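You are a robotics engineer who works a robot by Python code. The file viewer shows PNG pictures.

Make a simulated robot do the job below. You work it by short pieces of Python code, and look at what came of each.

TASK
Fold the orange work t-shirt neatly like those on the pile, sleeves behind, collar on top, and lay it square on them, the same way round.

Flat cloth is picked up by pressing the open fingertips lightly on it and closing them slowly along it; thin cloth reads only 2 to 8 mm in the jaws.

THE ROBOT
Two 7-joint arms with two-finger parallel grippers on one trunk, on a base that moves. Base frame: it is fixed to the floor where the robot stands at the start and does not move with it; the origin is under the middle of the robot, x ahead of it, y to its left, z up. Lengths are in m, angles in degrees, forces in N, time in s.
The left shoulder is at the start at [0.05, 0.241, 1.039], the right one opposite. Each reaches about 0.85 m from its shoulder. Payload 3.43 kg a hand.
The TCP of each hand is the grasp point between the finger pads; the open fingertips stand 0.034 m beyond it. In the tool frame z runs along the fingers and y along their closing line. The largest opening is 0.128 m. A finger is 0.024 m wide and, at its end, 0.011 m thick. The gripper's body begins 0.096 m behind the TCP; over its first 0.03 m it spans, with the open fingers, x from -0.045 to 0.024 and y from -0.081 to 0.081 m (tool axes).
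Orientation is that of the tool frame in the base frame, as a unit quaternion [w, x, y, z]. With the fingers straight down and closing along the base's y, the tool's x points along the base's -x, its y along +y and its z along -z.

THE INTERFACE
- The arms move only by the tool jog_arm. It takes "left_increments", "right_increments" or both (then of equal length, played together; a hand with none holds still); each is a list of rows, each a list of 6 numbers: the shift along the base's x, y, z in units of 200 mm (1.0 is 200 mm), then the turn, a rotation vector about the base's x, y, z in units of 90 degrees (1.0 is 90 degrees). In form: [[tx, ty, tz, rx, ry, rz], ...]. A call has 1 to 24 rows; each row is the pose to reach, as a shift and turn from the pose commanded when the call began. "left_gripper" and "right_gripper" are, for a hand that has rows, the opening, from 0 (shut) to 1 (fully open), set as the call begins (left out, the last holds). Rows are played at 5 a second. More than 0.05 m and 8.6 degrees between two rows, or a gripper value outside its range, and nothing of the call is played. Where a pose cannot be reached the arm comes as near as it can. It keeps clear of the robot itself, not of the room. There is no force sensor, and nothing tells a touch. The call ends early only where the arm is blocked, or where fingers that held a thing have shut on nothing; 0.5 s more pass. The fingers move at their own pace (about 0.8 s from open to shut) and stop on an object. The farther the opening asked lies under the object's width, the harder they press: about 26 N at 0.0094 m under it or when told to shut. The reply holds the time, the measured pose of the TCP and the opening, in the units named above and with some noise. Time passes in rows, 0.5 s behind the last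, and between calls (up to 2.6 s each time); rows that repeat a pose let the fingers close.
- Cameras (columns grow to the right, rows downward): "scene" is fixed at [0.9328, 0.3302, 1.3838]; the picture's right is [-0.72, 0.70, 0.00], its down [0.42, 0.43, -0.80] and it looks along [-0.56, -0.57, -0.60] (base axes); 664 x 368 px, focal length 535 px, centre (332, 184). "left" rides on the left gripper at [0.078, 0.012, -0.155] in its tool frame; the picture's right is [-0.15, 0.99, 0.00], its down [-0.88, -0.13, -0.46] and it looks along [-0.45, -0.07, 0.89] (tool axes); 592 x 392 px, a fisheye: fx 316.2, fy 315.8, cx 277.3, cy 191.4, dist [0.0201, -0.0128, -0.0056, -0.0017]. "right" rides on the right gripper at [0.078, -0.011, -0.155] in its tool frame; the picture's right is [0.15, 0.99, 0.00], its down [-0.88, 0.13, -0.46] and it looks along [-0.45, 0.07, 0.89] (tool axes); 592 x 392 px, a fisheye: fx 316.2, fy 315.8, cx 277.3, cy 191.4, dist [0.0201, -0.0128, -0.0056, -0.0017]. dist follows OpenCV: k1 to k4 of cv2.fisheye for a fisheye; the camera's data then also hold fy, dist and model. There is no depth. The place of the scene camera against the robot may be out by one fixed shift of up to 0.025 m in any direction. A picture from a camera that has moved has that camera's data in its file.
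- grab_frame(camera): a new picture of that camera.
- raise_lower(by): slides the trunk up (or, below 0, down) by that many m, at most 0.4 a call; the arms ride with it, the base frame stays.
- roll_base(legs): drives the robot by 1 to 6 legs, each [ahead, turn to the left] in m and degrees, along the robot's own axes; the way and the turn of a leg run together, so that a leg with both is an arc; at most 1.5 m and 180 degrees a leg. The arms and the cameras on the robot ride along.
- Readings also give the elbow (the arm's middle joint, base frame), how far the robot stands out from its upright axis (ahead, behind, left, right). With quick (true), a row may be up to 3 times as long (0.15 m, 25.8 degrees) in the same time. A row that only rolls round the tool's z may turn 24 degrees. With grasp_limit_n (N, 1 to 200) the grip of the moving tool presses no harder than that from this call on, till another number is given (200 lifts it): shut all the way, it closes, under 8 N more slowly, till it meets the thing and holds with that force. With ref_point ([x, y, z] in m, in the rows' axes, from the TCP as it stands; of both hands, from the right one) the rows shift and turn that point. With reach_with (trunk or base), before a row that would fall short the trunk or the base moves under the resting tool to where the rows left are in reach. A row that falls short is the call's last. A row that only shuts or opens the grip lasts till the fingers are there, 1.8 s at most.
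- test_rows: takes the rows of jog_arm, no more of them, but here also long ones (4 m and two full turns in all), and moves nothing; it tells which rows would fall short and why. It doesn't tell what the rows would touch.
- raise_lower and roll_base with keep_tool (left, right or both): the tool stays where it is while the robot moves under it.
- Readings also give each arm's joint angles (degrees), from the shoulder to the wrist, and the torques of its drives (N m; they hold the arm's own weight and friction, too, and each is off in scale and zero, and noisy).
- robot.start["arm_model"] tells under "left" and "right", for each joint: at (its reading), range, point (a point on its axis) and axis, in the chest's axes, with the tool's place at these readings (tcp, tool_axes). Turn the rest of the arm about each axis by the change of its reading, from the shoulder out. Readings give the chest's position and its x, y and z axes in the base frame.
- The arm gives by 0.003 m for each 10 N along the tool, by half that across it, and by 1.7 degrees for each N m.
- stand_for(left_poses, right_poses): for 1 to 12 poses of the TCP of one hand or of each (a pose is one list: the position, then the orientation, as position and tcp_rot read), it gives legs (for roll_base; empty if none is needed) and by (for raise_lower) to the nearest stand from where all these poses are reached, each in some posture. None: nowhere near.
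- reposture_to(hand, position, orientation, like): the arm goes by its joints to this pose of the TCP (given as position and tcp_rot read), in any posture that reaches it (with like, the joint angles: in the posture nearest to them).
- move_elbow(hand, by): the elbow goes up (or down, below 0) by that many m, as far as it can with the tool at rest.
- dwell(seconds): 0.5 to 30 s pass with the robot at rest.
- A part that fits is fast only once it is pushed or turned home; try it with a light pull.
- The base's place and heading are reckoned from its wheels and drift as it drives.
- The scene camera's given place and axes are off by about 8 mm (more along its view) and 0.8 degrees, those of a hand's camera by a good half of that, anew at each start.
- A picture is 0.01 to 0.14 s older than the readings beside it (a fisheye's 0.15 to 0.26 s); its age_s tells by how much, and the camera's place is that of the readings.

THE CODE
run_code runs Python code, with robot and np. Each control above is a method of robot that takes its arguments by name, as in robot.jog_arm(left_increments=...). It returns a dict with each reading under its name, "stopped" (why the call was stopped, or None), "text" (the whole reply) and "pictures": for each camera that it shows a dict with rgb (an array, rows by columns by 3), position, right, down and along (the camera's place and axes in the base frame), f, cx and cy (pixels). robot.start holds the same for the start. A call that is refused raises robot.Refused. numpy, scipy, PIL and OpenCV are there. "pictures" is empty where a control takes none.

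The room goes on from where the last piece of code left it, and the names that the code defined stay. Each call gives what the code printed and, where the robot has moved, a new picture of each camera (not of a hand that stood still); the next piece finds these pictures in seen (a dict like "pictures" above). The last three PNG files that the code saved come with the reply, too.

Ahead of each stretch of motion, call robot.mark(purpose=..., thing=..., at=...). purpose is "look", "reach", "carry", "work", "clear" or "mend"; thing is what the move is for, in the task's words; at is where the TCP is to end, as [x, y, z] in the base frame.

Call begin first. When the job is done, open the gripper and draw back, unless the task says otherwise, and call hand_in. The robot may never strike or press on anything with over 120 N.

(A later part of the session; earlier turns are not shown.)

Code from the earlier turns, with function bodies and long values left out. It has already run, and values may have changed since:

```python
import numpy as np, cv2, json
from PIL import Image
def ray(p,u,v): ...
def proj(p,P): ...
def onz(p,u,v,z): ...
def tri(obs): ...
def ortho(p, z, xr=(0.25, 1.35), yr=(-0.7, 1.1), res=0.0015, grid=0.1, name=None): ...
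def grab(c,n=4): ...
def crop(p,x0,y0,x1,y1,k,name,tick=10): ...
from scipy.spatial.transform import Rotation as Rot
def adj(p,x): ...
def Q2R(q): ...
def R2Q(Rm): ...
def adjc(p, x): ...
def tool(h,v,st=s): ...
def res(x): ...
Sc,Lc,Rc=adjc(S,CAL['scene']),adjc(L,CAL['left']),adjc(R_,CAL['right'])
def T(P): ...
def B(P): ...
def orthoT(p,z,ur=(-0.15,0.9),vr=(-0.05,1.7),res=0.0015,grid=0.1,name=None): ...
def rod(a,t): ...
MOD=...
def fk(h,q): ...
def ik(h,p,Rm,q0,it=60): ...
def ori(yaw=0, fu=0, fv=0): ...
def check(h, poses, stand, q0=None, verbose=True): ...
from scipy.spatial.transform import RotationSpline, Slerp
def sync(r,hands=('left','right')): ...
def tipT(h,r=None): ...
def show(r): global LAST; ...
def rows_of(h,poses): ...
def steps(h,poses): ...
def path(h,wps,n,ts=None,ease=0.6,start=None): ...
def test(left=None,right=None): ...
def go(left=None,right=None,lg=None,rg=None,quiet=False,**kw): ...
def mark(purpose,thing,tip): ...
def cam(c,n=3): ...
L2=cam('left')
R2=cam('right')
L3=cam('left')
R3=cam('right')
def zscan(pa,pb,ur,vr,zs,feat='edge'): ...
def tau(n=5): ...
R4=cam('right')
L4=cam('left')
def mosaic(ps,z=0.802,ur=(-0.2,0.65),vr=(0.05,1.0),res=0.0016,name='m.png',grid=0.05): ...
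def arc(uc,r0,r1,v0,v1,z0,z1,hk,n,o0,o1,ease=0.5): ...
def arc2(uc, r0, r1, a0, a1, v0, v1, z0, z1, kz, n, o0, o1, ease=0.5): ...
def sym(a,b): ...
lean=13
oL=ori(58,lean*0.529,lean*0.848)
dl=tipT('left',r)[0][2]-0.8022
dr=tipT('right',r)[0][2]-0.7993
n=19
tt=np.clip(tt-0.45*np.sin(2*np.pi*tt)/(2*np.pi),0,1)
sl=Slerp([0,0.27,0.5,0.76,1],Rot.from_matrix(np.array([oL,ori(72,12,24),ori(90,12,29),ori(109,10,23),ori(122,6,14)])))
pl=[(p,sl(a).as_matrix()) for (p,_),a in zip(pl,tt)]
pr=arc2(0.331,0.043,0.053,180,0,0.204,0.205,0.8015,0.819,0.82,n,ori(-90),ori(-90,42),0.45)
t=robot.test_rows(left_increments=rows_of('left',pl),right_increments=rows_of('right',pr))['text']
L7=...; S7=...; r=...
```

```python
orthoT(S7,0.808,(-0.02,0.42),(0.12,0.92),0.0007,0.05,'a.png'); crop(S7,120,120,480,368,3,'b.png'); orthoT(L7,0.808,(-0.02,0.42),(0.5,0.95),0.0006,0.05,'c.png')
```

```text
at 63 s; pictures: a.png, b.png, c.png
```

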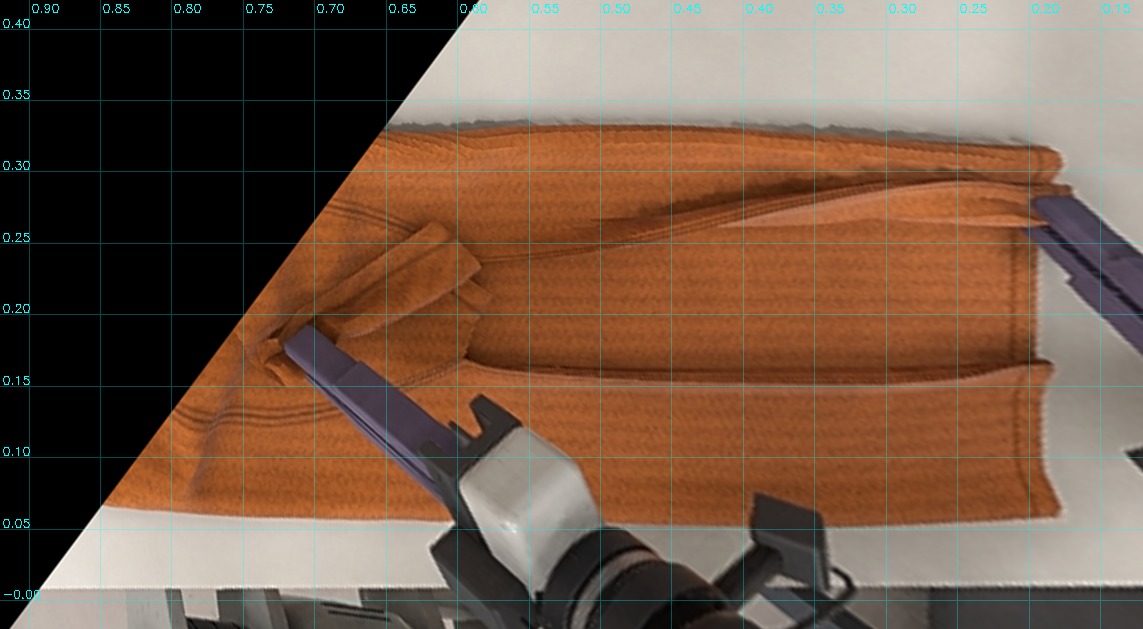

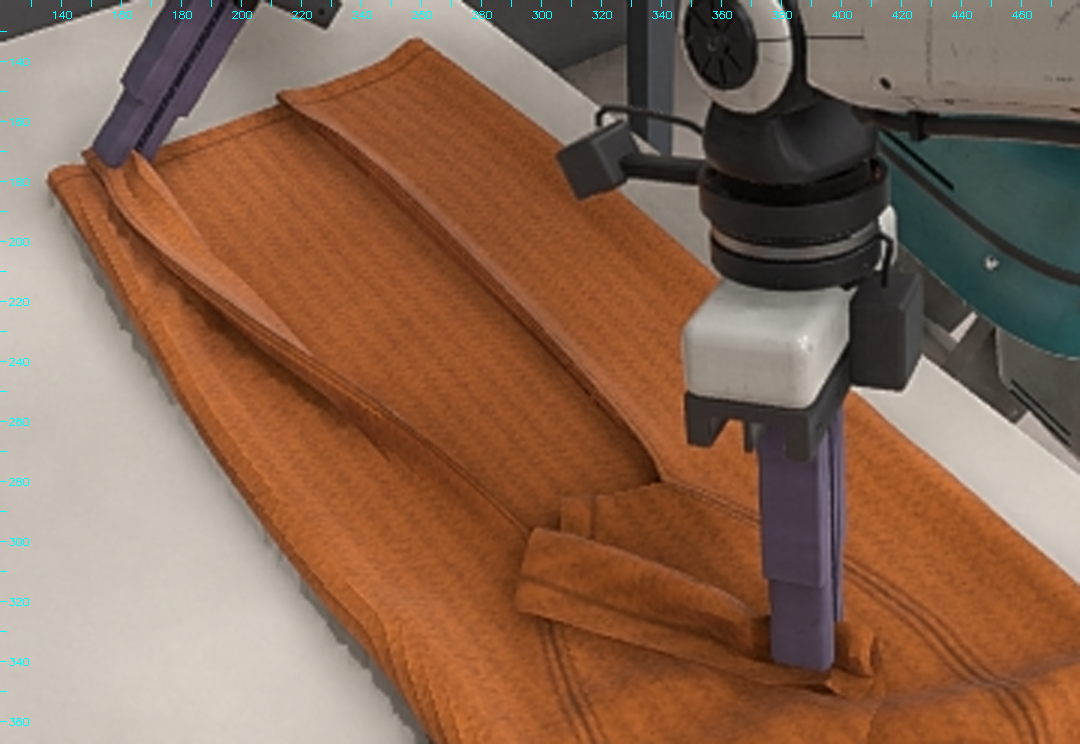

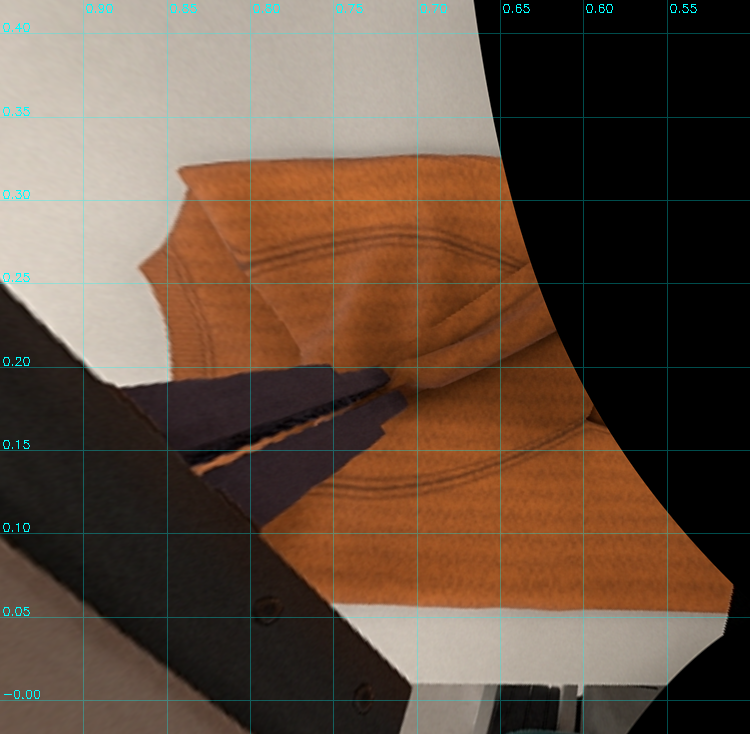

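```python
pl=path('left',[((0.172,0.713,0.818),ori(122,6,12))],3); pr=path('right',[((0.287,0.205,0.817),ori(-90,40))],3)
r=go(pl,pr,quiet=True)
pl=path('left',[((0.172,0.713,0.823),ori(122,5,10)),((0.200,0.705,0.852),ori(122,2,5)),((0.256,0.682,0.838),ori(122)),((0.258,0.682,0.8165),ori(122)),((0.168,0.626,0.813),ori(122)),((0.160,0.615,0.875),ori(122))],24,ts=[0.1,0.25,0.42,0.54,0.85,1],ease=0.1)
pr=path('right',[((0.286,0.205,0.818),ori(-90,34)),((0.268,0.205,0.813),ori(-90,12)),((0.245,0.205,0.8098),ori(-90,0)),((0.210,0.205,0.809),ori(-90,0)),((0.205,0.21,0.875),ori(-90,0))],24,ts=[0.14,0.42,0.6,0.82,1],ease=0.1)
t=robot.test_rows(left_increments=rows_of('left',pl),right_increments=rows_of('right',pr))['text']; print(t,steps('left',pl),steps('right',pr))
if t.startswith('every'):
    mark('work','smooth the far cuff and side edge of the orange t-shirt',(0.168,0.626,0.813))
    r=go(pl,pr,0.022,0.022)
    S7=cam('scene');L7=cam('left');R7=cam('right'); orthoT(S7,0.808,(-0.02,0.42),(0.12,0.92),0.0007,0.05,'a.png')
```

```text
every row is in reach (np.float64(0.0214), np.float64(1.6)) (np.float64(0.02), np.float64(3.5))
t 69.5 stopped None base [-0.191  0.538] -8.0 chest z 1.0392 out [0.51, 0.28, 0.47, 0.55]
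  left tip [0.1597 0.6148 0.8751] cmd [0.16  0.615 0.875] z-axis [ 0.  0. -1.] y-axis [-0.85 -0.53 -0.  ] w 0.0224 
     q [131.0, 35.5, -112.7, 122.3, -60.3, 76.6, 26.5] tau [8.96, -1.69, 4.77, -3.14, 0.02, 0.02, 0.05]
  right tip [0.2051 0.2102 0.876 ] cmd [0.205 0.21  0.875] z-axis [ 0.   -0.01 -1.  ] y-axis [1. 0. 0.] w 0.0221 
     q [115.6, 54.0, -103.3, 104.3, -74.1, 94.0, -49.0] tau [14.08, -2.98, 4.07, -2.43, -0.04, -0.06, -0.06]
at 69 s; pictures: scene, right, left, a.png
```

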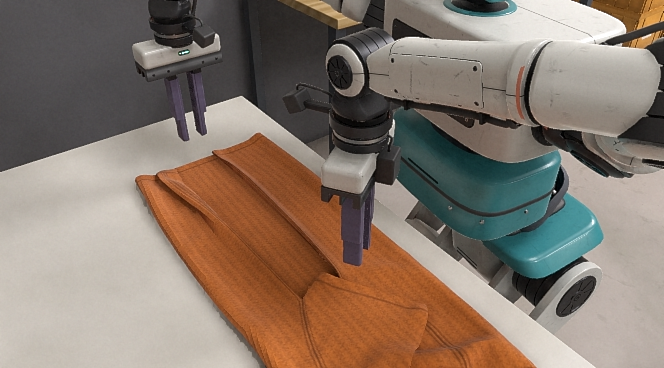

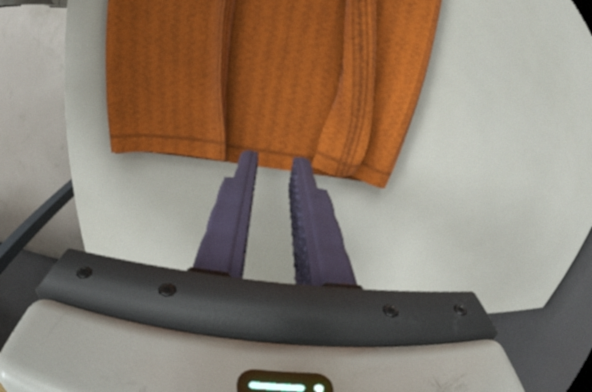

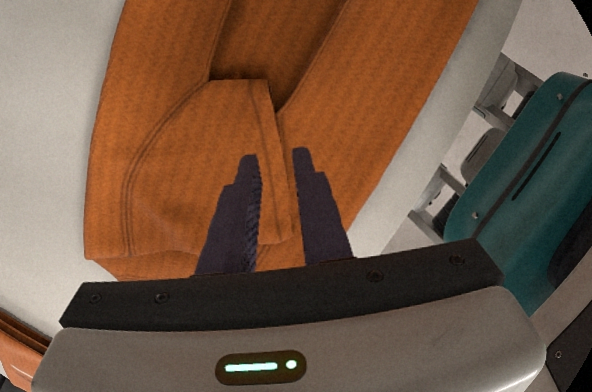

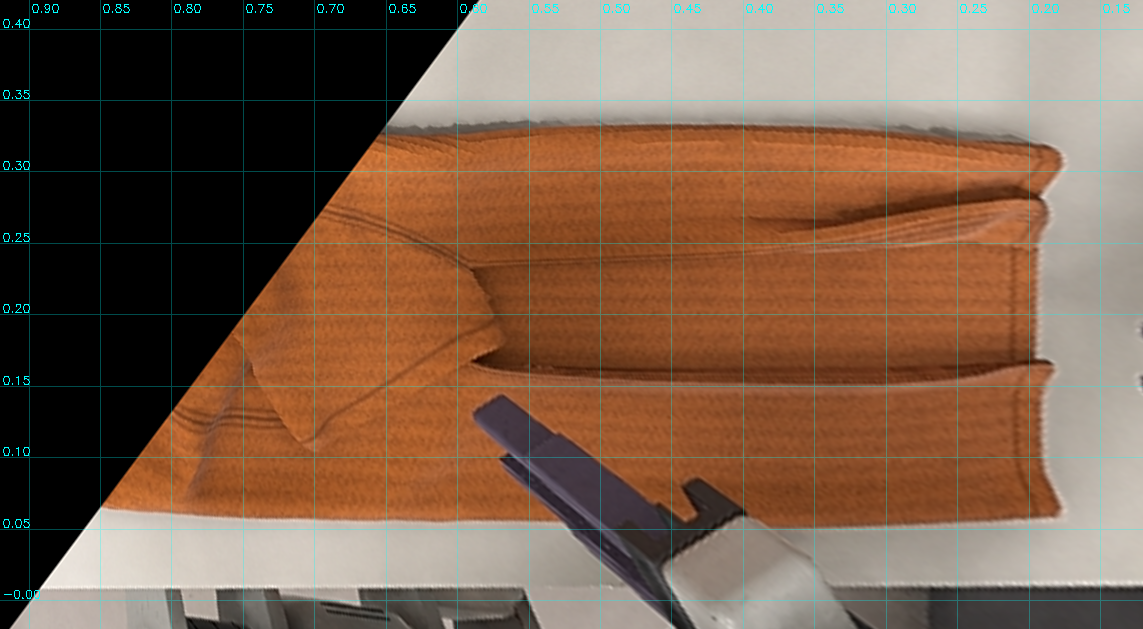

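```python
crop(L3,340,0,592,392,3,'a.png'); crop(L2,330,0,592,392,3,'b.png'); crop(L4,280,0,592,392,3,'c.png')
print('leg foot L0',T(onz(Lc,476,83,0)).round(3),T(onz(Lc,119,84,0)).round(3),' R0',T(onz(Rc,499,172,0)).round(3),T(onz(Rc,184,70,0)).round(3))
```

```text
leg foot L0 [0.056 1.571 0.   ] [0.051 0.04  0.   ]  R0 [0.055 1.59  0.   ] [0.049 0.046 0.   ]
at 69 s; pictures: a.png, b.png, c.png
```

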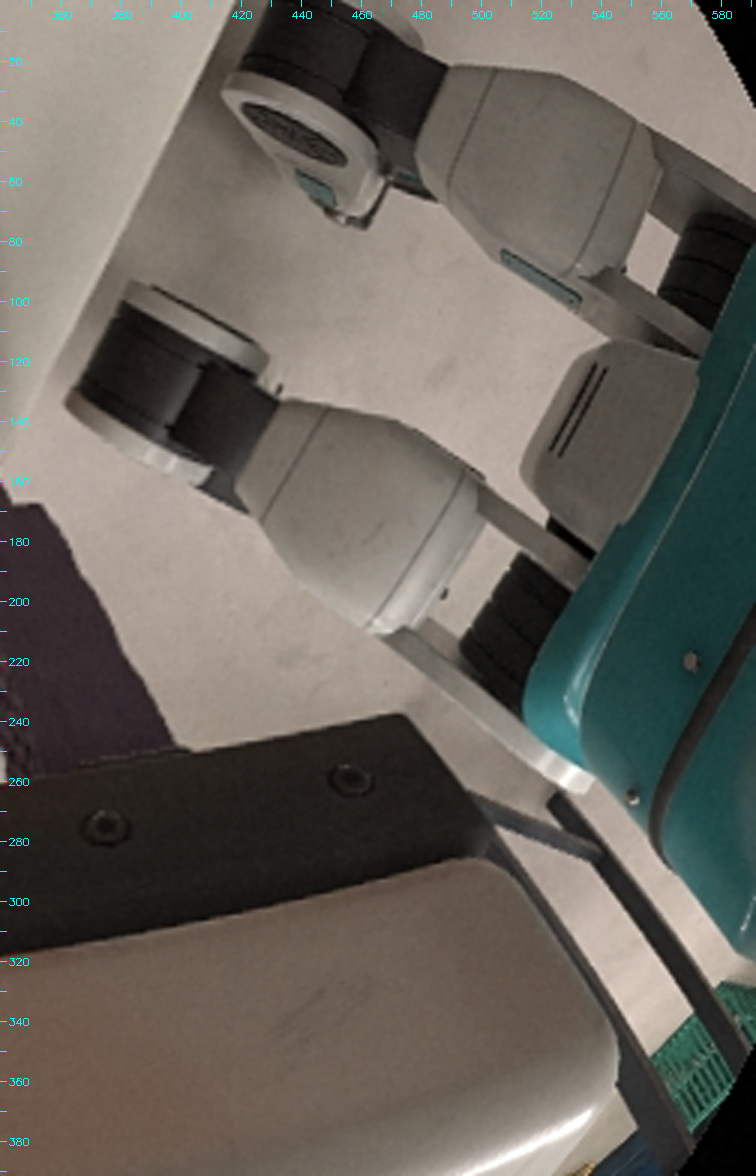

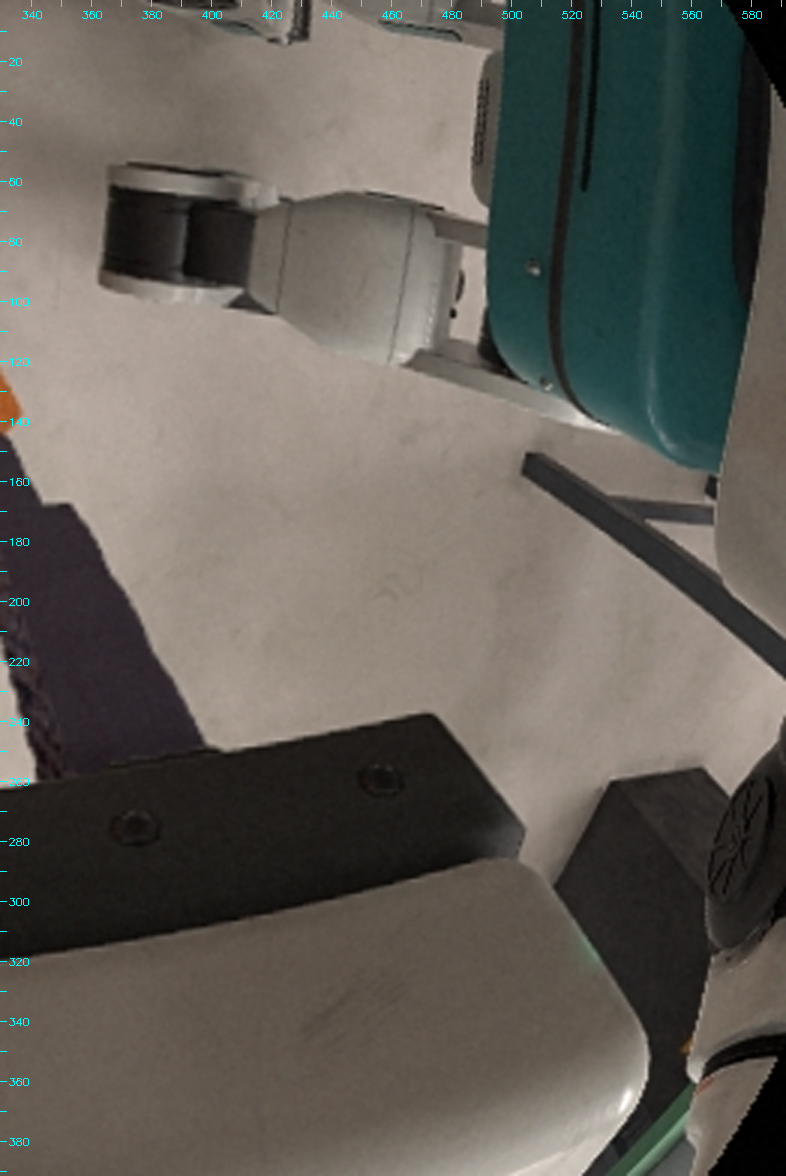

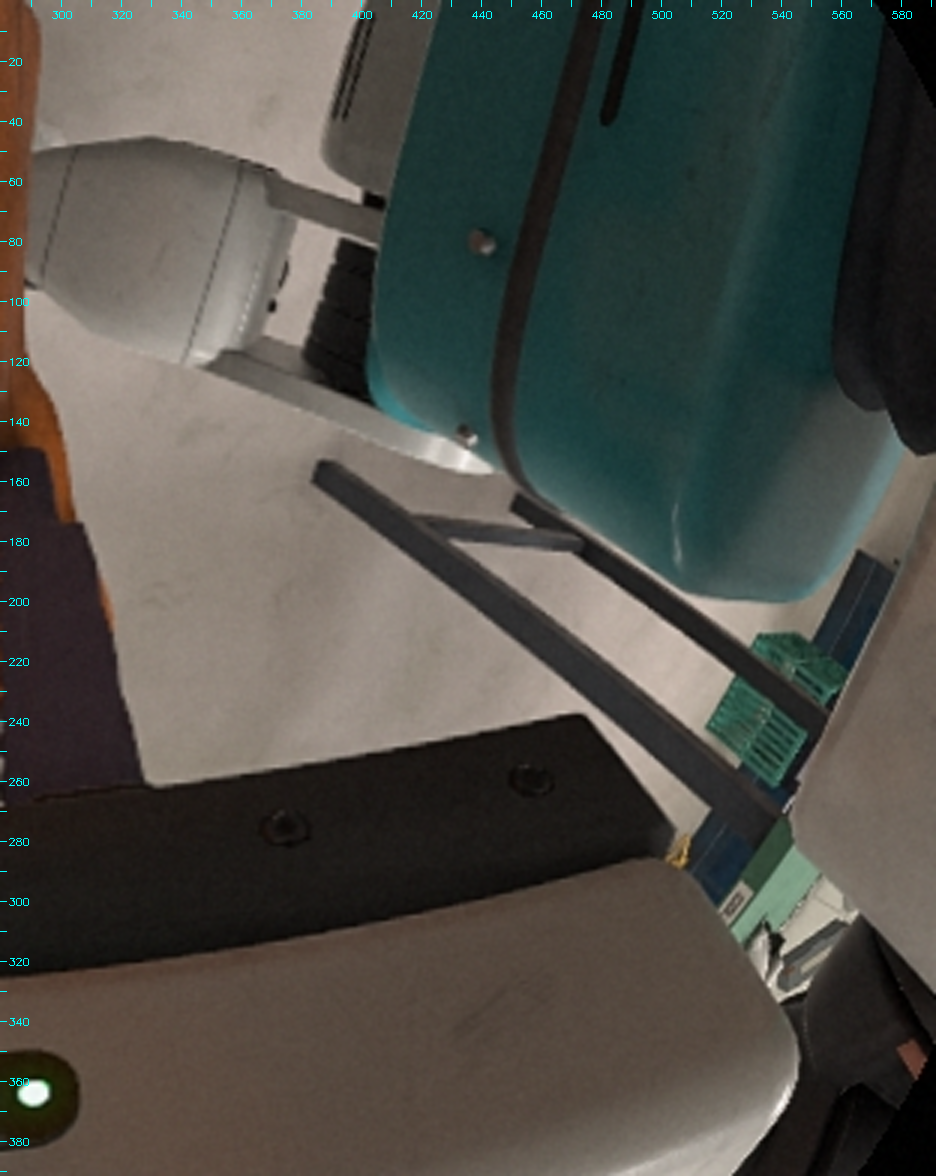

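```python
print('bench leg',T(onz(L2,505,157,0)).round(3),T(onz(L4,385,160,0)).round(3),tri([(L2,505,157),(L4,385,160)]))
print('bench leg2',T(onz(L4,451,168,0)).round(3),T(onz(L3,524,267,0)).round(3))
print('black box',T(onz(L2,533,260,0)).round(2),T(onz(L2,564,255,0)).round(2),T(onz(L2,515,295,0)).round(2))
def rb(P): return (T(P)-np.array([-0.369,0.553,0])).round(3)
for n,o in dict(knee_in=[(L2,366,55),(L3,384,94)],knee_out=[(L2,363,95),(L3,362,134)],thigh_corner=[(L2,459,120),(L3,463,210),(L4,341,119)],bolt=[(L2,507,88),(L3,570,220),(L4,440,80)],bolt2=[(L2,511,128),(L3,550,265),(L4,434,145)],hipplate=[(L3,534,262),(L4,442,156)]).items():
    X,e=tri(o); print(n,rb(X),e)
crop(R2,0,100,200,392,3,'a.png'); crop(R3,0,0,200,392,3,'b.png')
print('wheel',rb(onz(R3,62,20,0.05)),rb(onz(R4,103,12,0.05)),rb(onz(R4,170,12,0.05)))
print('right bench leg',T(onz(R2,117,146,0)).round(2),T(onz(R4,147,180,0)).round(2))
```

```text
bench leg [-1.025  1.006  0.   ] [-1.026  1.007  0.   ] (array([-0.5529,  0.5258,  0.018 ]), [0.0003, 0.0003])
bench leg2 [-1.536  0.999  0.   ] [-1.54   0.997  0.   ]
black box [-1.59  1.67  0.  ] [-1.96  1.67  0.  ] [-1.6   1.98  0.  ]
knee_in [0.205 0.078 0.383] [0.001, 0.001]
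knee_out [0.199 0.181 0.361] [0.0022, 0.0022]
thigh_corner [0.035 0.182 0.574] [0.0012, 0.001, 0.0018]
bolt [0.137 0.078 0.831] [0.0008, 0.0006, 0.0013]
bolt2 [0.117 0.128 0.832] [0.001, 0.0011, 0.0009]
hipplate [-0.144  0.189  0.654] [0.0012, 0.0012]
wheel [-0.23  -0.211  0.05 ] [-0.221 -0.195  0.05 ] [ 0.011 -0.198  0.05 ]
right bench leg [-0.43 -0.24  0.  ] [-0.44 -0.24  0.  ]
at 69 s; pictures: a.png, b.png
```

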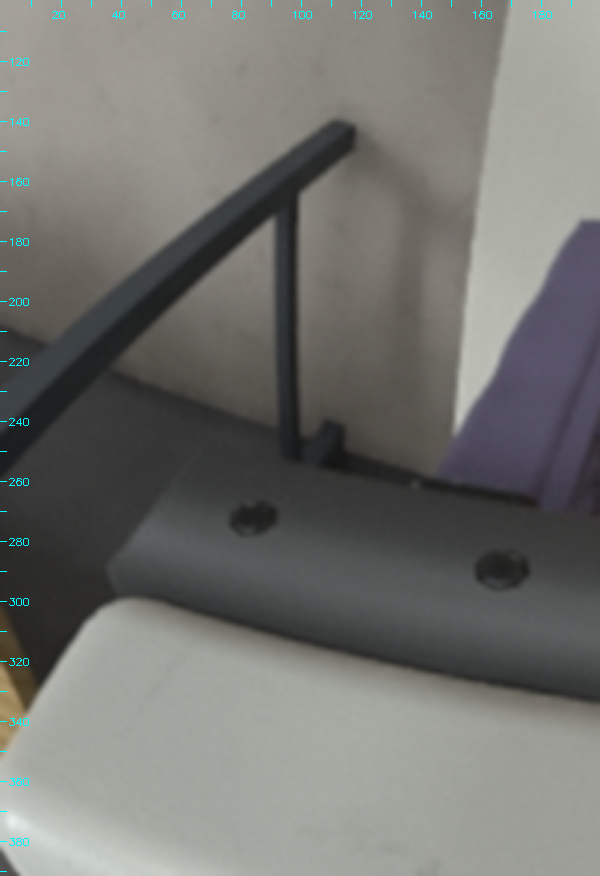

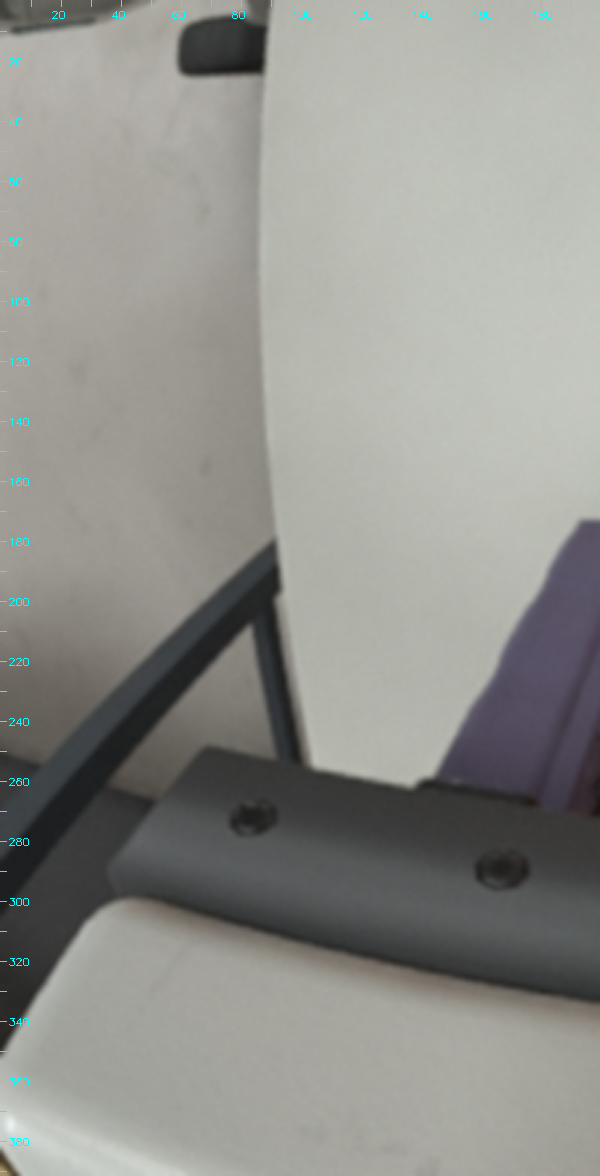

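```python
def spheres(h,q):
    P,Rm,pts,_=fk(h,q); S_=[]
    for a in np.linspace(0.35,1,4): S_.append((*(pts[1]+a*(pts[3]-pts[1])),0.052))
    for a in np.linspace(0.2,1,5): S_.append((*(pts[3]+a*(pts[5]-pts[3])),0.048))
    for v,rr in [((0,0,-.185),.042),((0,0,-.15),.042),((0,-.055,-.115),.033),((0,.055,-.115),.033),((-.015,0,-.11),.033),((.082,0,-.162),.027),((0,0,-.06),.025),((0,0,0),.022)]:
        S_.append((*(P+Rm@np.array(v)),rr))
    return np.array(S_)
def boxd(S_,lo,hi):
    d=np.maximum(np.maximum(lo-S_[:,:3],S_[:,:3]-hi),0); return (np.linalg.norm(d,axis=1)-S_[:,3]).min()
def clear(ql,qr):
    a,b=spheres('left',ql),spheres('right',qr)
    aa=(np.linalg.norm(a[:,None,:3]-b[None,:,:3],axis=2)-a[:,None,3]-b[None,:,3]).min()
    ch=min(boxd(x[1:],np.array([-.15,-.15,-.27]),np.array([.15,.15,.10])) for x in(a,b))
    return aa,ch
QL0=np.radians([115,30,-110,90,-70,85,-60]); QR0=QL0.copy()
def solve(h,tip,Rm,st,q0):
    Rb=Rot.from_euler('z',st[2],degrees=True).as_matrix(); c=np.array([st[0],st[1],st[3]])
    p=(np.array(tip)-0.034*Rm[:,2]-c)@Rb; Rr=Rb.T@Rm
    # free wrist roll first, so that its true need shows
    old=MOD[h]['rng'][6].copy(); MOD[h]['rng'][6]=[-9,9]
    q,e,ea,_=ik(h,p,Rr,q0,50); MOD[h]['rng'][6]=old
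    q[6]=(q[6]+np.pi)%(2*np.pi)-np.pi
    return q,e+ea*0.002
def both(l,r_,st,ql=None,qr=None,tag=''):
    ql,el=solve('left',*l,st,QL0 if ql is None else ql); qr,er=solve('right',*r_,st,QR0 if qr is None else qr)
    aa,ch=clear(ql,qr)
    print(f'{tag:10s} h{st[2]:4.0f} err {el:.3f} {er:.3f} arms {aa:.3f} chest {ch:.3f} L',np.degrees(ql).round(0).astype(int),'R',np.degrees(qr).round(0).astype(int))
    return ql,qr
def pair(arr,v,z,fv=0,un=0.095,uf=0.283,tn=16,tf=-4):
    if arr=='X': return ((uf,v,z),ori(0,tf,fv)),((un,v,z),ori(-180,tn,fv))
    return ((un,v,z),ori(180,tn,fv)),((uf,v,z),ori(0,tf,fv))
for arr in 'XY':
    print(arr)
    for v,z,fv,hs in[(0.213,0.805,0,(-40,-30,-20,-10)),(0.35,1.02,0,(-30,-20,-10,0)),(0.52,1.08,0,(-20,-10,0,10,20)),(0.68,1.02,0,(0,10,20,30)),(0.80,0.83,0,(10,20,30,40))]:
        for h_ in hs: both(*pair(arr,v,z,fv),(-0.215,0.53,h_,1.10),tag=f'v{v}')
```

```text
X
v0.213     h -40 err 0.000 0.000 arms 0.042 chest 0.078 L [  92    8 -102   49  -77   84 -100] R [ 100   29 -108  114  -99   63   47]
v0.213     h -30 err 0.001 0.000 arms 0.041 chest 0.010 L [  88  -21  -98    7  -80   89 -122] R [ 100   43 -108  123 -103   66   53]
v0.213     h -20 err 0.138 0.000 arms 0.124 chest 0.009 L [  88  -22 -103    3  -74   88 -124] R [  99   58 -108  132 -107   70   57]
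v0.213     h -10 err 0.253 0.000 arms 0.198 chest 0.009 L [  88  -22 -104    4  -74   87 -124] R [  98   75 -107  141 -110   74   59]
v0.35      h -30 err 0.000 0.000 arms 0.042 chest 0.084 L [ 120   15 -106   63  -57   97 -104] R [133  22 -97 114 -63  75  60]
v0.35      h -20 err 0.000 0.000 arms 0.042 chest 0.040 L [ 117   -3 -104   44  -57  100 -114] R [134  32 -97 122 -64  79  68]
v0.35      h -10 err 0.096 0.000 arms 0.103 chest -0.001 L [ 111  -22  -97    3  -68  110 -135] R [136  42 -97 129 -63  84  76]
v0.35      h   0 err 0.191 0.000 arms 0.155 chest -0.003 L [ 113  -22  -96    3  -65  108 -135] R [139  53 -95 136 -61  90  83]
v0.52      h -20 err 0.000 0.000 arms 0.042 chest 0.041 L [ 131   26 -110   74  -51  102 -115] R [142   1 -88  98 -54  82  77]
v0.52      h -10 err 0.000 0.000 arms 0.042 chest 0.062 L [ 128   11 -108   60  -50  103 -123] R [143   9 -90 104 -53  84  85]
v0.52      h   0 err 0.000 0.000 arms 0.042 chest 0.024 L [ 124   -6 -106   41  -50  106 -133] R [144  17 -91 110 -53  87  92]
v0.52      h  10 err 0.059 0.000 arms 0.028 chest -0.010 L [ 119  -22  -96   12  -63  114 -146] R [145  24 -92 116 -52  90 100]
v0.52      h  20 err 0.143 0.000 arms 0.074 chest -0.010 L [ 121  -21  -91   15  -62  111 -147] R [146  32 -91 122 -50  94 109]
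v0.68      h   0 err 0.000 0.000 arms 0.042 chest -0.005 L [ 123   24 -108   74  -58   98 -134] R [139 -14 -94  87 -58  81  98]
v0.68      h  10 err 0.000 0.000 arms 0.037 chest 0.018 L [ 120    8 -106   58  -57   99 -142] R [139  -6 -97  95 -57  81 105]
v0.68      h  20 err 0.000 0.000 arms 0.001 chest 0.022 L [ 116  -10 -103   37  -59  104 -153] R [ 140    2 -100  102  -57   82  112]
v0.68      h  30 err 0.132 0.000 arms -0.004 chest -0.002 L [ 112  -22  -95    5  -69  110 -169] R [ 140   11 -102  109  -57   84  119]
v0.8       h  10 err 0.000 0.077 arms 0.001 chest 0.008 L [  98   28 -104   74  -78   86 -146] R [ 96 -22 -97  72 -97  88 112]
v0.8       h  20 err 0.000 0.000 arms 0.005 chest 0.008 L [  96   11 -103   58  -77   87 -154] R [ 105  -20 -105   81  -87   81  119]
v0.8       h  30 err 0.000 0.000 arms -0.042 chest 0.027 L [  93  -10 -100   34  -79   91 -167] R [ 110  -11 -110   90  -83   77  127]
v0.8       h  40 err 0.083 0.000 arms -0.060 chest 0.009 L [  91  -22 -100   15  -79   92 -177] R [ 113   -1 -113   99  -82   76  135]
Y
v0.213     h -40 err 0.000 0.078 arms -0.071 chest 0.016 L [ 105   -7 -112   86  -85   78  130] R [  89  -18 -102   15  -79   89  179]
v0.213     h -30 err 0.000 0.000 arms -0.060 chest 0.017 L [ 100  -17 -107   75  -89   81  122] R [  90   -8 -100   29  -81   89 -173]
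v0.213     h -20 err 0.060 0.000 arms -0.005 chest 0.009 L [  91  -22  -99   65 -100   88  113] R [  93   14 -103   56  -79   86 -160]
v0.213     h -10 err 0.172 0.000 arms 0.010 chest 0.009 L [  89  -22  -96   60 -103   89  107] R [  95   33 -104   73  -81   84 -151]
v0.35      h -30 err 0.000 0.103 arms -0.019 chest -0.002 L [ 139    6 -102  103  -57   84  117] R [ 112  -22  -96    5  -70  110 -172]
v0.35      h -20 err 0.000 0.000 arms -0.004 chest 0.028 L [ 138   -3 -100   95  -57   83  110] R [ 116   -6 -104   40  -59  103 -155]
v0.35      h -10 err 0.000 0.000 arms 0.030 chest 0.003 L [138 -11 -97  87 -57  83 103] R [ 120   12 -107   60  -58   99 -144]
v0.35      h   0 err 0.000 0.000 arms 0.033 chest -0.021 L [138 -19 -93  80 -58  83  96] R [ 123   28 -109   75  -59   99 -136]
v0.52      h -20 err 0.000 0.123 arms 0.055 chest -0.010 L [146  28 -92 120 -50  93 109] R [ 121  -21  -92   15  -63  112 -148]
v0.52      h -10 err 0.000 0.056 arms 0.008 chest -0.010 L [145  21 -92 114 -52  89 101] R [ 119  -22  -99    9  -61  114 -150]
v0.52      h   0 err 0.000 0.000 arms 0.042 chest 0.035 L [144  13 -91 107 -53  86  93] R [ 125   -2 -107   46  -50  105 -133]
v0.52      h  10 err 0.000 0.000 arms 0.042 chest 0.052 L [143   5 -90 101 -53  84  85] R [ 129   14 -109   63  -50  102 -123]
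v0.52      h  20 err 0.000 0.000 arms 0.042 chest 0.032 L [143  -2 -88  95 -53  82  78] R [ 132   30 -110   77  -52  102 -115]
v0.68      h   0 err 0.000 0.158 arms 0.126 chest -0.003 L [139  46 -95 134 -61  88  87] R [ 113  -22  -96    4  -66  109 -137]
v0.68      h  10 err 0.000 0.000 arms 0.042 chest 0.009 L [137  36 -96 127 -63  82  79] R [ 115  -16 -101   29  -59  104 -124]
v0.68      h  20 err 0.000 0.000 arms 0.042 chest 0.057 L [135  26 -96 120 -63  78  72] R [ 118    4 -105   54  -56   98 -112]
v0.68      h  30 err 0.000 0.000 arms 0.042 chest 0.082 L [134  17 -96 113 -62  74  64] R [ 121   21 -107   70  -57   97 -103]
v0.8       h  10 err 0.004 0.206 arms 0.171 chest 0.009 L [ 105   64 -108  143 -106   76   71] R [  91  -22 -101    4  -75   91 -128]
v0.8       h  20 err 0.000 0.057 arms 0.078 chest 0.009 L [ 105   49 -109  135 -103   71   68] R [  91  -22  -96   10  -80   91 -124]
v0.8       h  30 err 0.000 0.000 arms 0.042 chest 0.059 L [ 106   35 -109  125  -99   67   62] R [  95    1 -101   47  -75   86 -105]
v0.8       h  40 err 0.000 0.000 arms 0.042 chest 0.103 L [ 106   23 -108  116  -95   63   55] R [  97   19 -103   66  -76   83  -95]
at 69 s; pictures: none, as the robot has not moved
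```

```python
def pairO(v,z,fv=0,un=0.10,uf=0.275,tn=0,tf=0): return ((uf,v,z),ori(180,tf,fv)),((un,v,z),ori(0,tn,fv))
for ub,vb in[(-0.222,0.552)]:
  for v,z,fv,hs in[(0.213,0.805,0,(-42,-38,-34,-30)),(0.33,0.99,0,(-38,-34,-20,-15)),(0.42,1.04,0,(-38,-34,-15,-10,-5)),(0.52,1.06,0,(-34,-25,-5,0,5)),(0.52,1.06,15,(-34,-25,-5)),(0.64,1.02,0,(-15,-10,5,10,15)),(0.785,0.83,0,(0,5,10,15,20)),(0.785,0.83,15,(-5,0,5,10))]:
    for h_ in hs: both(*pairO(v,z,fv),(ub,vb,h_,1.04),QL0+np.radians([0,0,0,0,0,0,60]),QR0+np.radians([0,0,0,0,0,0,-60]),tag=f'v{v} {fv}')
```

```text
v0.213 0   h -42 err 0.000 0.000 arms 0.078 chest 0.074 L [ 101    7 -106   50  -72   86   82] R [ 104   16 -103   88  -76   82 -152]
v0.213 0   h -38 err 0.000 0.000 arms 0.072 chest 0.054 L [  99   -1 -105   40  -72   87   77] R [ 105   22 -103   93  -76   82 -149]
v0.213 0   h -34 err 0.000 0.000 arms 0.065 chest 0.030 L [  97  -12 -103   25  -74   90   70] R [ 105   28 -103   98  -77   82 -147]
v0.213 0   h -30 err 0.016 0.000 arms 0.067 chest 0.013 L [  96  -19 -105   15  -72   91   65] R [ 106   34 -104  102  -78   83 -144]
v0.33 0    h -38 err 0.000 0.000 arms 0.076 chest 0.056 L [ 125   18 -110   64  -56   98   81] R [ 129    7  -98   83  -51   92 -144]
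v0.33 0    h -34 err 0.000 0.000 arms 0.073 chest 0.070 L [ 124   11 -110   58  -56   98   77] R [ 130   12  -99   87  -51   92 -141]
v0.33 0    h -20 err 0.000 0.000 arms 0.051 chest 0.002 L [ 117  -18 -104   20  -60  106   59] R [ 132   29 -101  101  -52   94 -130]
v0.33 0    h -15 err 0.041 0.000 arms 0.069 chest -0.004 L [ 116  -21 -104   15  -60  106   56] R [ 134   35 -101  105  -52   95 -127]
v0.42 0    h -38 err 0.000 0.000 arms 0.076 chest 0.020 L [ 136   31 -112   77  -53  103   80] R [ 136   -5  -94   72  -43   97 -139]
v0.42 0    h -34 err 0.000 0.000 arms 0.073 chest 0.032 L [ 134   25 -112   72  -52  102   77] R [ 136   -1  -95   76  -44   96 -136]
v0.42 0    h -15 err 0.000 0.000 arms 0.055 chest 0.023 L [ 127   -6 -108   39  -50  105   59] R [ 138   19  -97   94  -44   97 -121]
v0.42 0    h -10 err 0.000 0.000 arms 0.027 chest -0.005 L [ 124  -18 -105   22  -54  110   52] R [ 139   25  -98   98  -44   97 -117]
v0.42 0    h  -5 err 0.034 0.000 arms 0.034 chest -0.013 L [ 123  -22 -102   15  -57  111   48] R [ 140   30  -98  102  -44   99 -113]
v0.52 0    h -34 err 0.000 0.000 arms 0.072 chest -0.009 L [ 142   40 -113   85  -53  107   76] R [ 141  -16  -90   62  -40   99 -132]
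v0.52 0    h -25 err 0.000 0.000 arms 0.065 chest 0.015 L [ 138   28 -112   75  -50  104   69] R [ 140   -7  -92   71  -40   98 -124]
v0.52 0    h  -5 err 0.000 0.000 arms 0.033 chest 0.028 L [ 130   -3 -109   44  -47  106   51] R [ 140   13  -95   89  -41   98 -107]
v0.52 0    h   0 err 0.000 0.000 arms 0.012 chest 0.003 L [ 128  -13 -107   31  -49  109   45] R [ 141   18  -95   93  -41   98 -103]
v0.52 0    h   5 err 0.070 0.000 arms 0.009 chest -0.015 L [ 124  -22 -103    6  -57  114   33] R [142  23 -95  97 -41  99 -99]
v0.52 15   h -34 err 0.000 0.000 arms 0.068 chest 0.019 L [ 143   26 -124   76  -49  113   71] R [ 132   -5  -85   72  -40   90 -129]
v0.52 15   h -25 err 0.000 0.000 arms 0.055 chest 0.047 L [ 139   13 -122   64  -48  112   63] R [ 132    4  -86   81  -41   89 -122]
v0.52 15   h  -5 err 0.066 0.000 arms -0.009 chest -0.014 L [ 125  -22 -118   10  -56  114   36] R [ 133   25  -88   98  -43   89 -106]
v0.64 0    h -15 err 0.000 0.000 arms 0.055 chest -0.017 L [ 135   36 -111   84  -55  101   60] R [ 137  -18  -91   65  -43   95 -110]
v0.64 0    h -10 err 0.000 0.000 arms 0.047 chest -0.003 L [ 133   29 -110   79  -54  100   56] R [ 136  -13  -91   70  -44   94 -106]
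v0.64 0    h   5 err 0.000 0.000 arms 0.022 chest 0.042 L [ 128    6 -108   58  -51  100   44] R [135   2 -94  84 -45  93 -94]
v0.64 0    h  10 err 0.000 0.000 arms 0.014 chest 0.034 L [ 126   -2 -107   49  -51  101   39] R [136   7 -95  88 -45  93 -90]
v0.64 0    h  15 err 0.000 0.000 arms 0.001 chest 0.011 L [ 124  -11 -105   38  -52  104   34] R [136  13 -96  93 -45  93 -86]
v0.785 0   h   0 err 0.000 0.084 arms 0.019 chest 0.004 L [ 109   43 -107   92  -76   86   47] R [105 -22 -93  61 -74  88 -90]
v0.785 0   h   5 err 0.000 0.026 arms 0.014 chest 0.003 L [ 108   35 -106   86  -75   86   44] R [106 -22 -95  65 -72  86 -86]
v0.785 0   h  10 err 0.000 0.000 arms 0.011 chest 0.009 L [ 107   26 -106   80  -73   85   41] R [108 -18 -97  71 -70  84 -83]
v0.785 0   h  15 err 0.000 0.000 arms 0.003 chest 0.022 L [ 106   18 -106   73  -72   85   37] R [109 -13 -99  77 -69  82 -79]
v0.785 0   h  20 err 0.000 0.000 arms -0.007 chest 0.035 L [ 105   10 -105   65  -71   86   32] R [ 110   -7 -100   82  -68   81  -75]
v0.785 15  h  -5 err 0.000 0.000 arms 0.045 chest 0.005 L [ 114   40 -113   97  -81   93   57] R [105 -21 -93  76 -75  70 -88]
v0.785 15  h   0 err 0.000 0.000 arms 0.039 chest 0.016 L [ 112   32 -113   91  -80   92   54] R [105 -16 -94  81 -75  69 -84]
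v0.785 15  h   5 err 0.000 0.000 arms 0.032 chest 0.028 L [ 111   24 -112   85  -79   91   51] R [106 -11 -96  86 -76  68 -80]
v0.785 15  h  10 err 0.000 0.000 arms 0.024 chest 0.040 L [ 110   16 -111   78  -78   91   47] R [107  -5 -97  91 -76  67 -76]
at 69 s; pictures: none, as the robot has not moved
```

```python
crop(R7,280,0,460,210,5,'a.png'); crop(S7,125,150,245,260,8,'b.png'); orthoT(R7,0.808,(0.0,0.4),(0.12,0.4),0.0005,0.02,'c.png')
print('lip corner',T(tri([(R7,350,177),(S7,159,173)])[0]),'crease corner',T(tri([(R7,384,187),(S7,138,177)])[0]),'near flap corner',T(tri([(R7,226,160),(S7,213,152)])[0]),'near crease corner',T(tri([(R7,111,151),(S7,259,133)])[0]))
```

```text
lip corner [0.27573972 0.18439521 0.8051    ] crease corner [0.3111741  0.18024133 0.8089    ] near flap corner [0.1633395  0.18174178 0.8031    ] near crease corner [0.05497462 0.17830346 0.8063    ]
at 69 s; pictures: a.png, b.png, c.png
```

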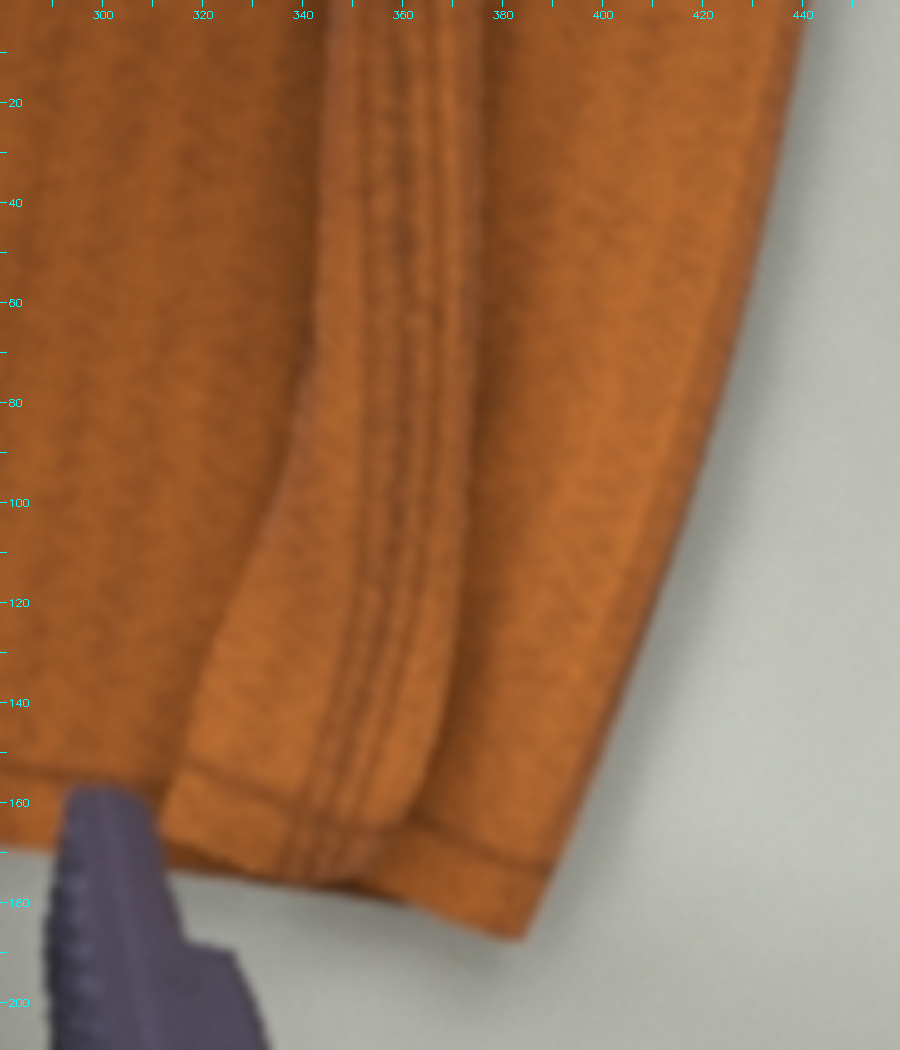

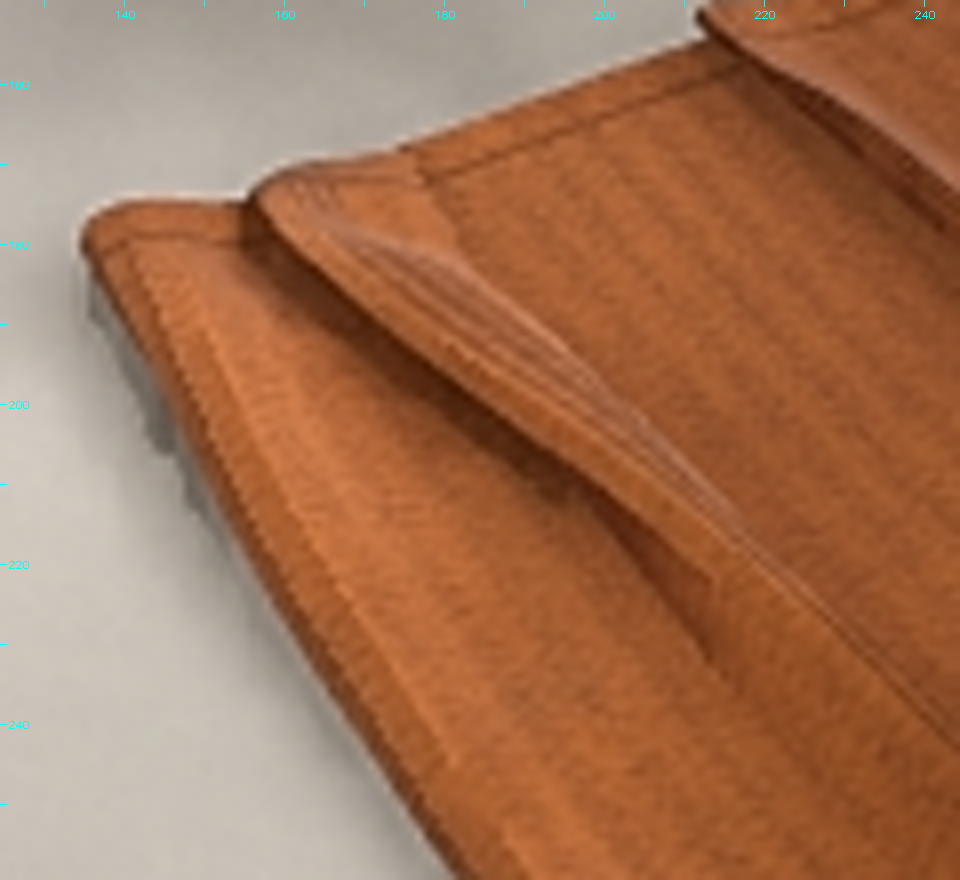

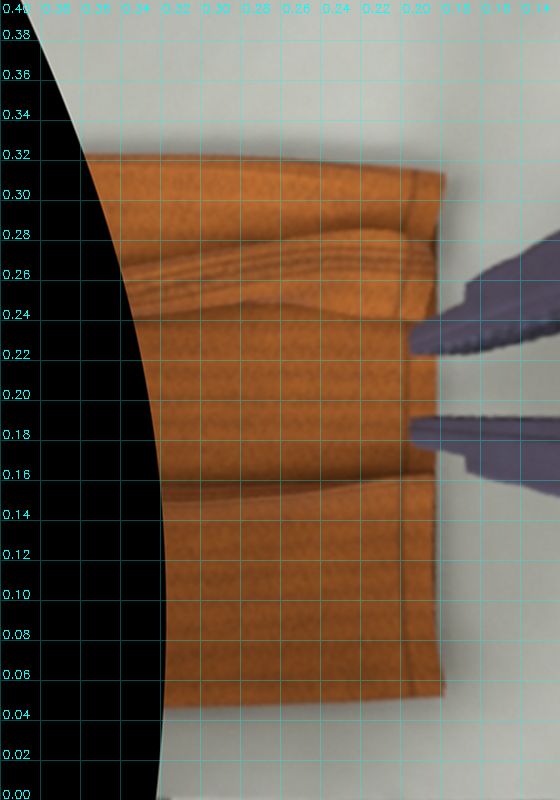

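```python
oS=ori(-90,-12)
pr=path('right',[((0.250,0.243,0.845),oS),((0.253,0.245,0.8212),oS),((0.221,0.232,0.819),oS),((0.176,0.212,0.818),oS),((0.175,0.25,0.878),ori(-62,-3))],22,ts=[0.2,0.36,0.54,0.74,1],ease=0.15)
pl=path('left',[((0.385,0.53,0.885),ori(200,5))],22)
t=robot.test_rows(left_increments=rows_of('left',pl),right_increments=rows_of('right',pr))['text']; print(t,steps('left',pl),steps('right',pr))
if t.startswith('every'):
    mark('work','smooth the far side edge of the orange t-shirt',(0.176,0.212,0.818))
    r=go(pl,pr,0.05,0.08)
    S7=cam('scene');L7=cam('left');R7=cam('right'); mosaic([L7,R7,S7],0.806,(-0.05,0.45),(0.1,0.95),0.0018)
```

```text
every row is in reach (np.float64(0.0172), np.float64(5.7)) (np.float64(0.018), np.float64(5.1))
t 74.3 stopped None base [-0.191  0.538] -8.0 chest z 1.0396 out [0.65, 0.28, 0.34, 0.54]
  left tip [0.3851 0.5299 0.8845] cmd [0.385 0.53  0.885] z-axis [ 0.08  0.   -1.  ] y-axis [ 0.34 -0.94  0.03] w 0.0507 
     q [120.1, 6.9, -123.7, 62.2, -53.5, 78.5, 71.7] tau [14.95, 1.73, 4.14, -3.79, -0.23, -0.13, 0.0]
  right tip [0.1754 0.25   0.8787] cmd [0.175 0.25  0.878] z-axis [-0.05 -0.   -1.  ] y-axis [ 0.88  0.47 -0.05] w 0.0799 
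     q [113.8, 51.4, -99.3, 109.1, -70.8, 96.3, -68.6] tau [14.19, -1.54, 3.93, -1.48, -0.06, 0.01, -0.1]
at 74 s; pictures: scene, right, left, m.png
```

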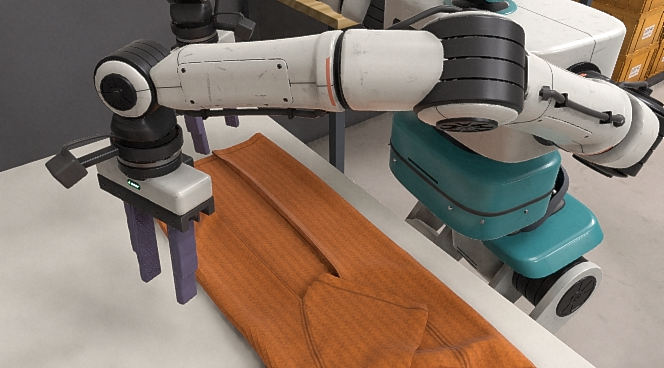

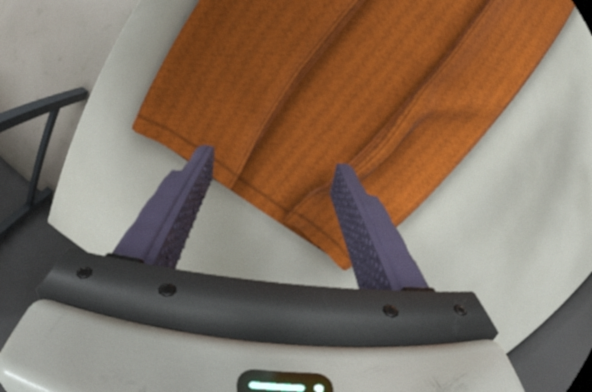

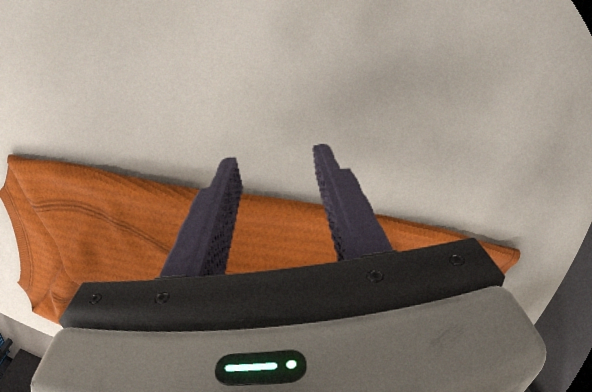

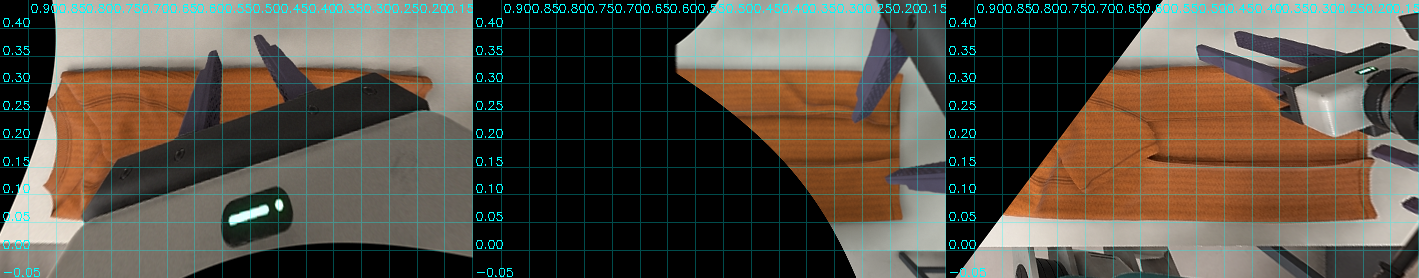

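```python
orthoT(L7,0.806,(0.0,0.4),(0.12,0.95),0.0008,0.05,'a.png')
mark('reach','hem corners of the orange t-shirt',(0.275,0.213,0.805))
r=robot.roll_base(legs=[[-0.037,-30]]); sync(r); show(r)
S8=cam('scene');L8=cam('left');R8=cam('right'); mosaic([L8,R8,S8],0.806,(-0.05,0.45),(-0.05,0.6),0.0014)
```

```text
t 76.3 stopped None base [-0.228  0.551] -38.4 chest z 1.0396 out [0.65, 0.28, 0.34, 0.54]
  left tip [0.268  0.2518 0.8853] cmd [0.268  0.2518 0.8853] z-axis [ 0.07 -0.04 -1.  ] y-axis [-0.18 -0.98  0.03] w 0.0507 
     q [120.1, 6.9, -123.7, 62.1, -53.6, 78.6, 71.6] tau [14.27, 1.44, 4.25, -3.45, -0.14, -0.12, -0.11]
  right tip [-0.0551  0.1163  0.8784] cmd [-0.0551  0.1163  0.8784] z-axis [-0.05  0.02 -1.  ] y-axis [ 1.   -0.04 -0.05] w 0.0799 
     q [113.7, 51.5, -99.2, 109.2, -70.9, 96.3, -68.6] tau [13.95, -2.05, 3.79, -1.61, 0.01, 0.05, -0.07]
at 76 s; pictures: scene, right, left, a.png, m.png
```

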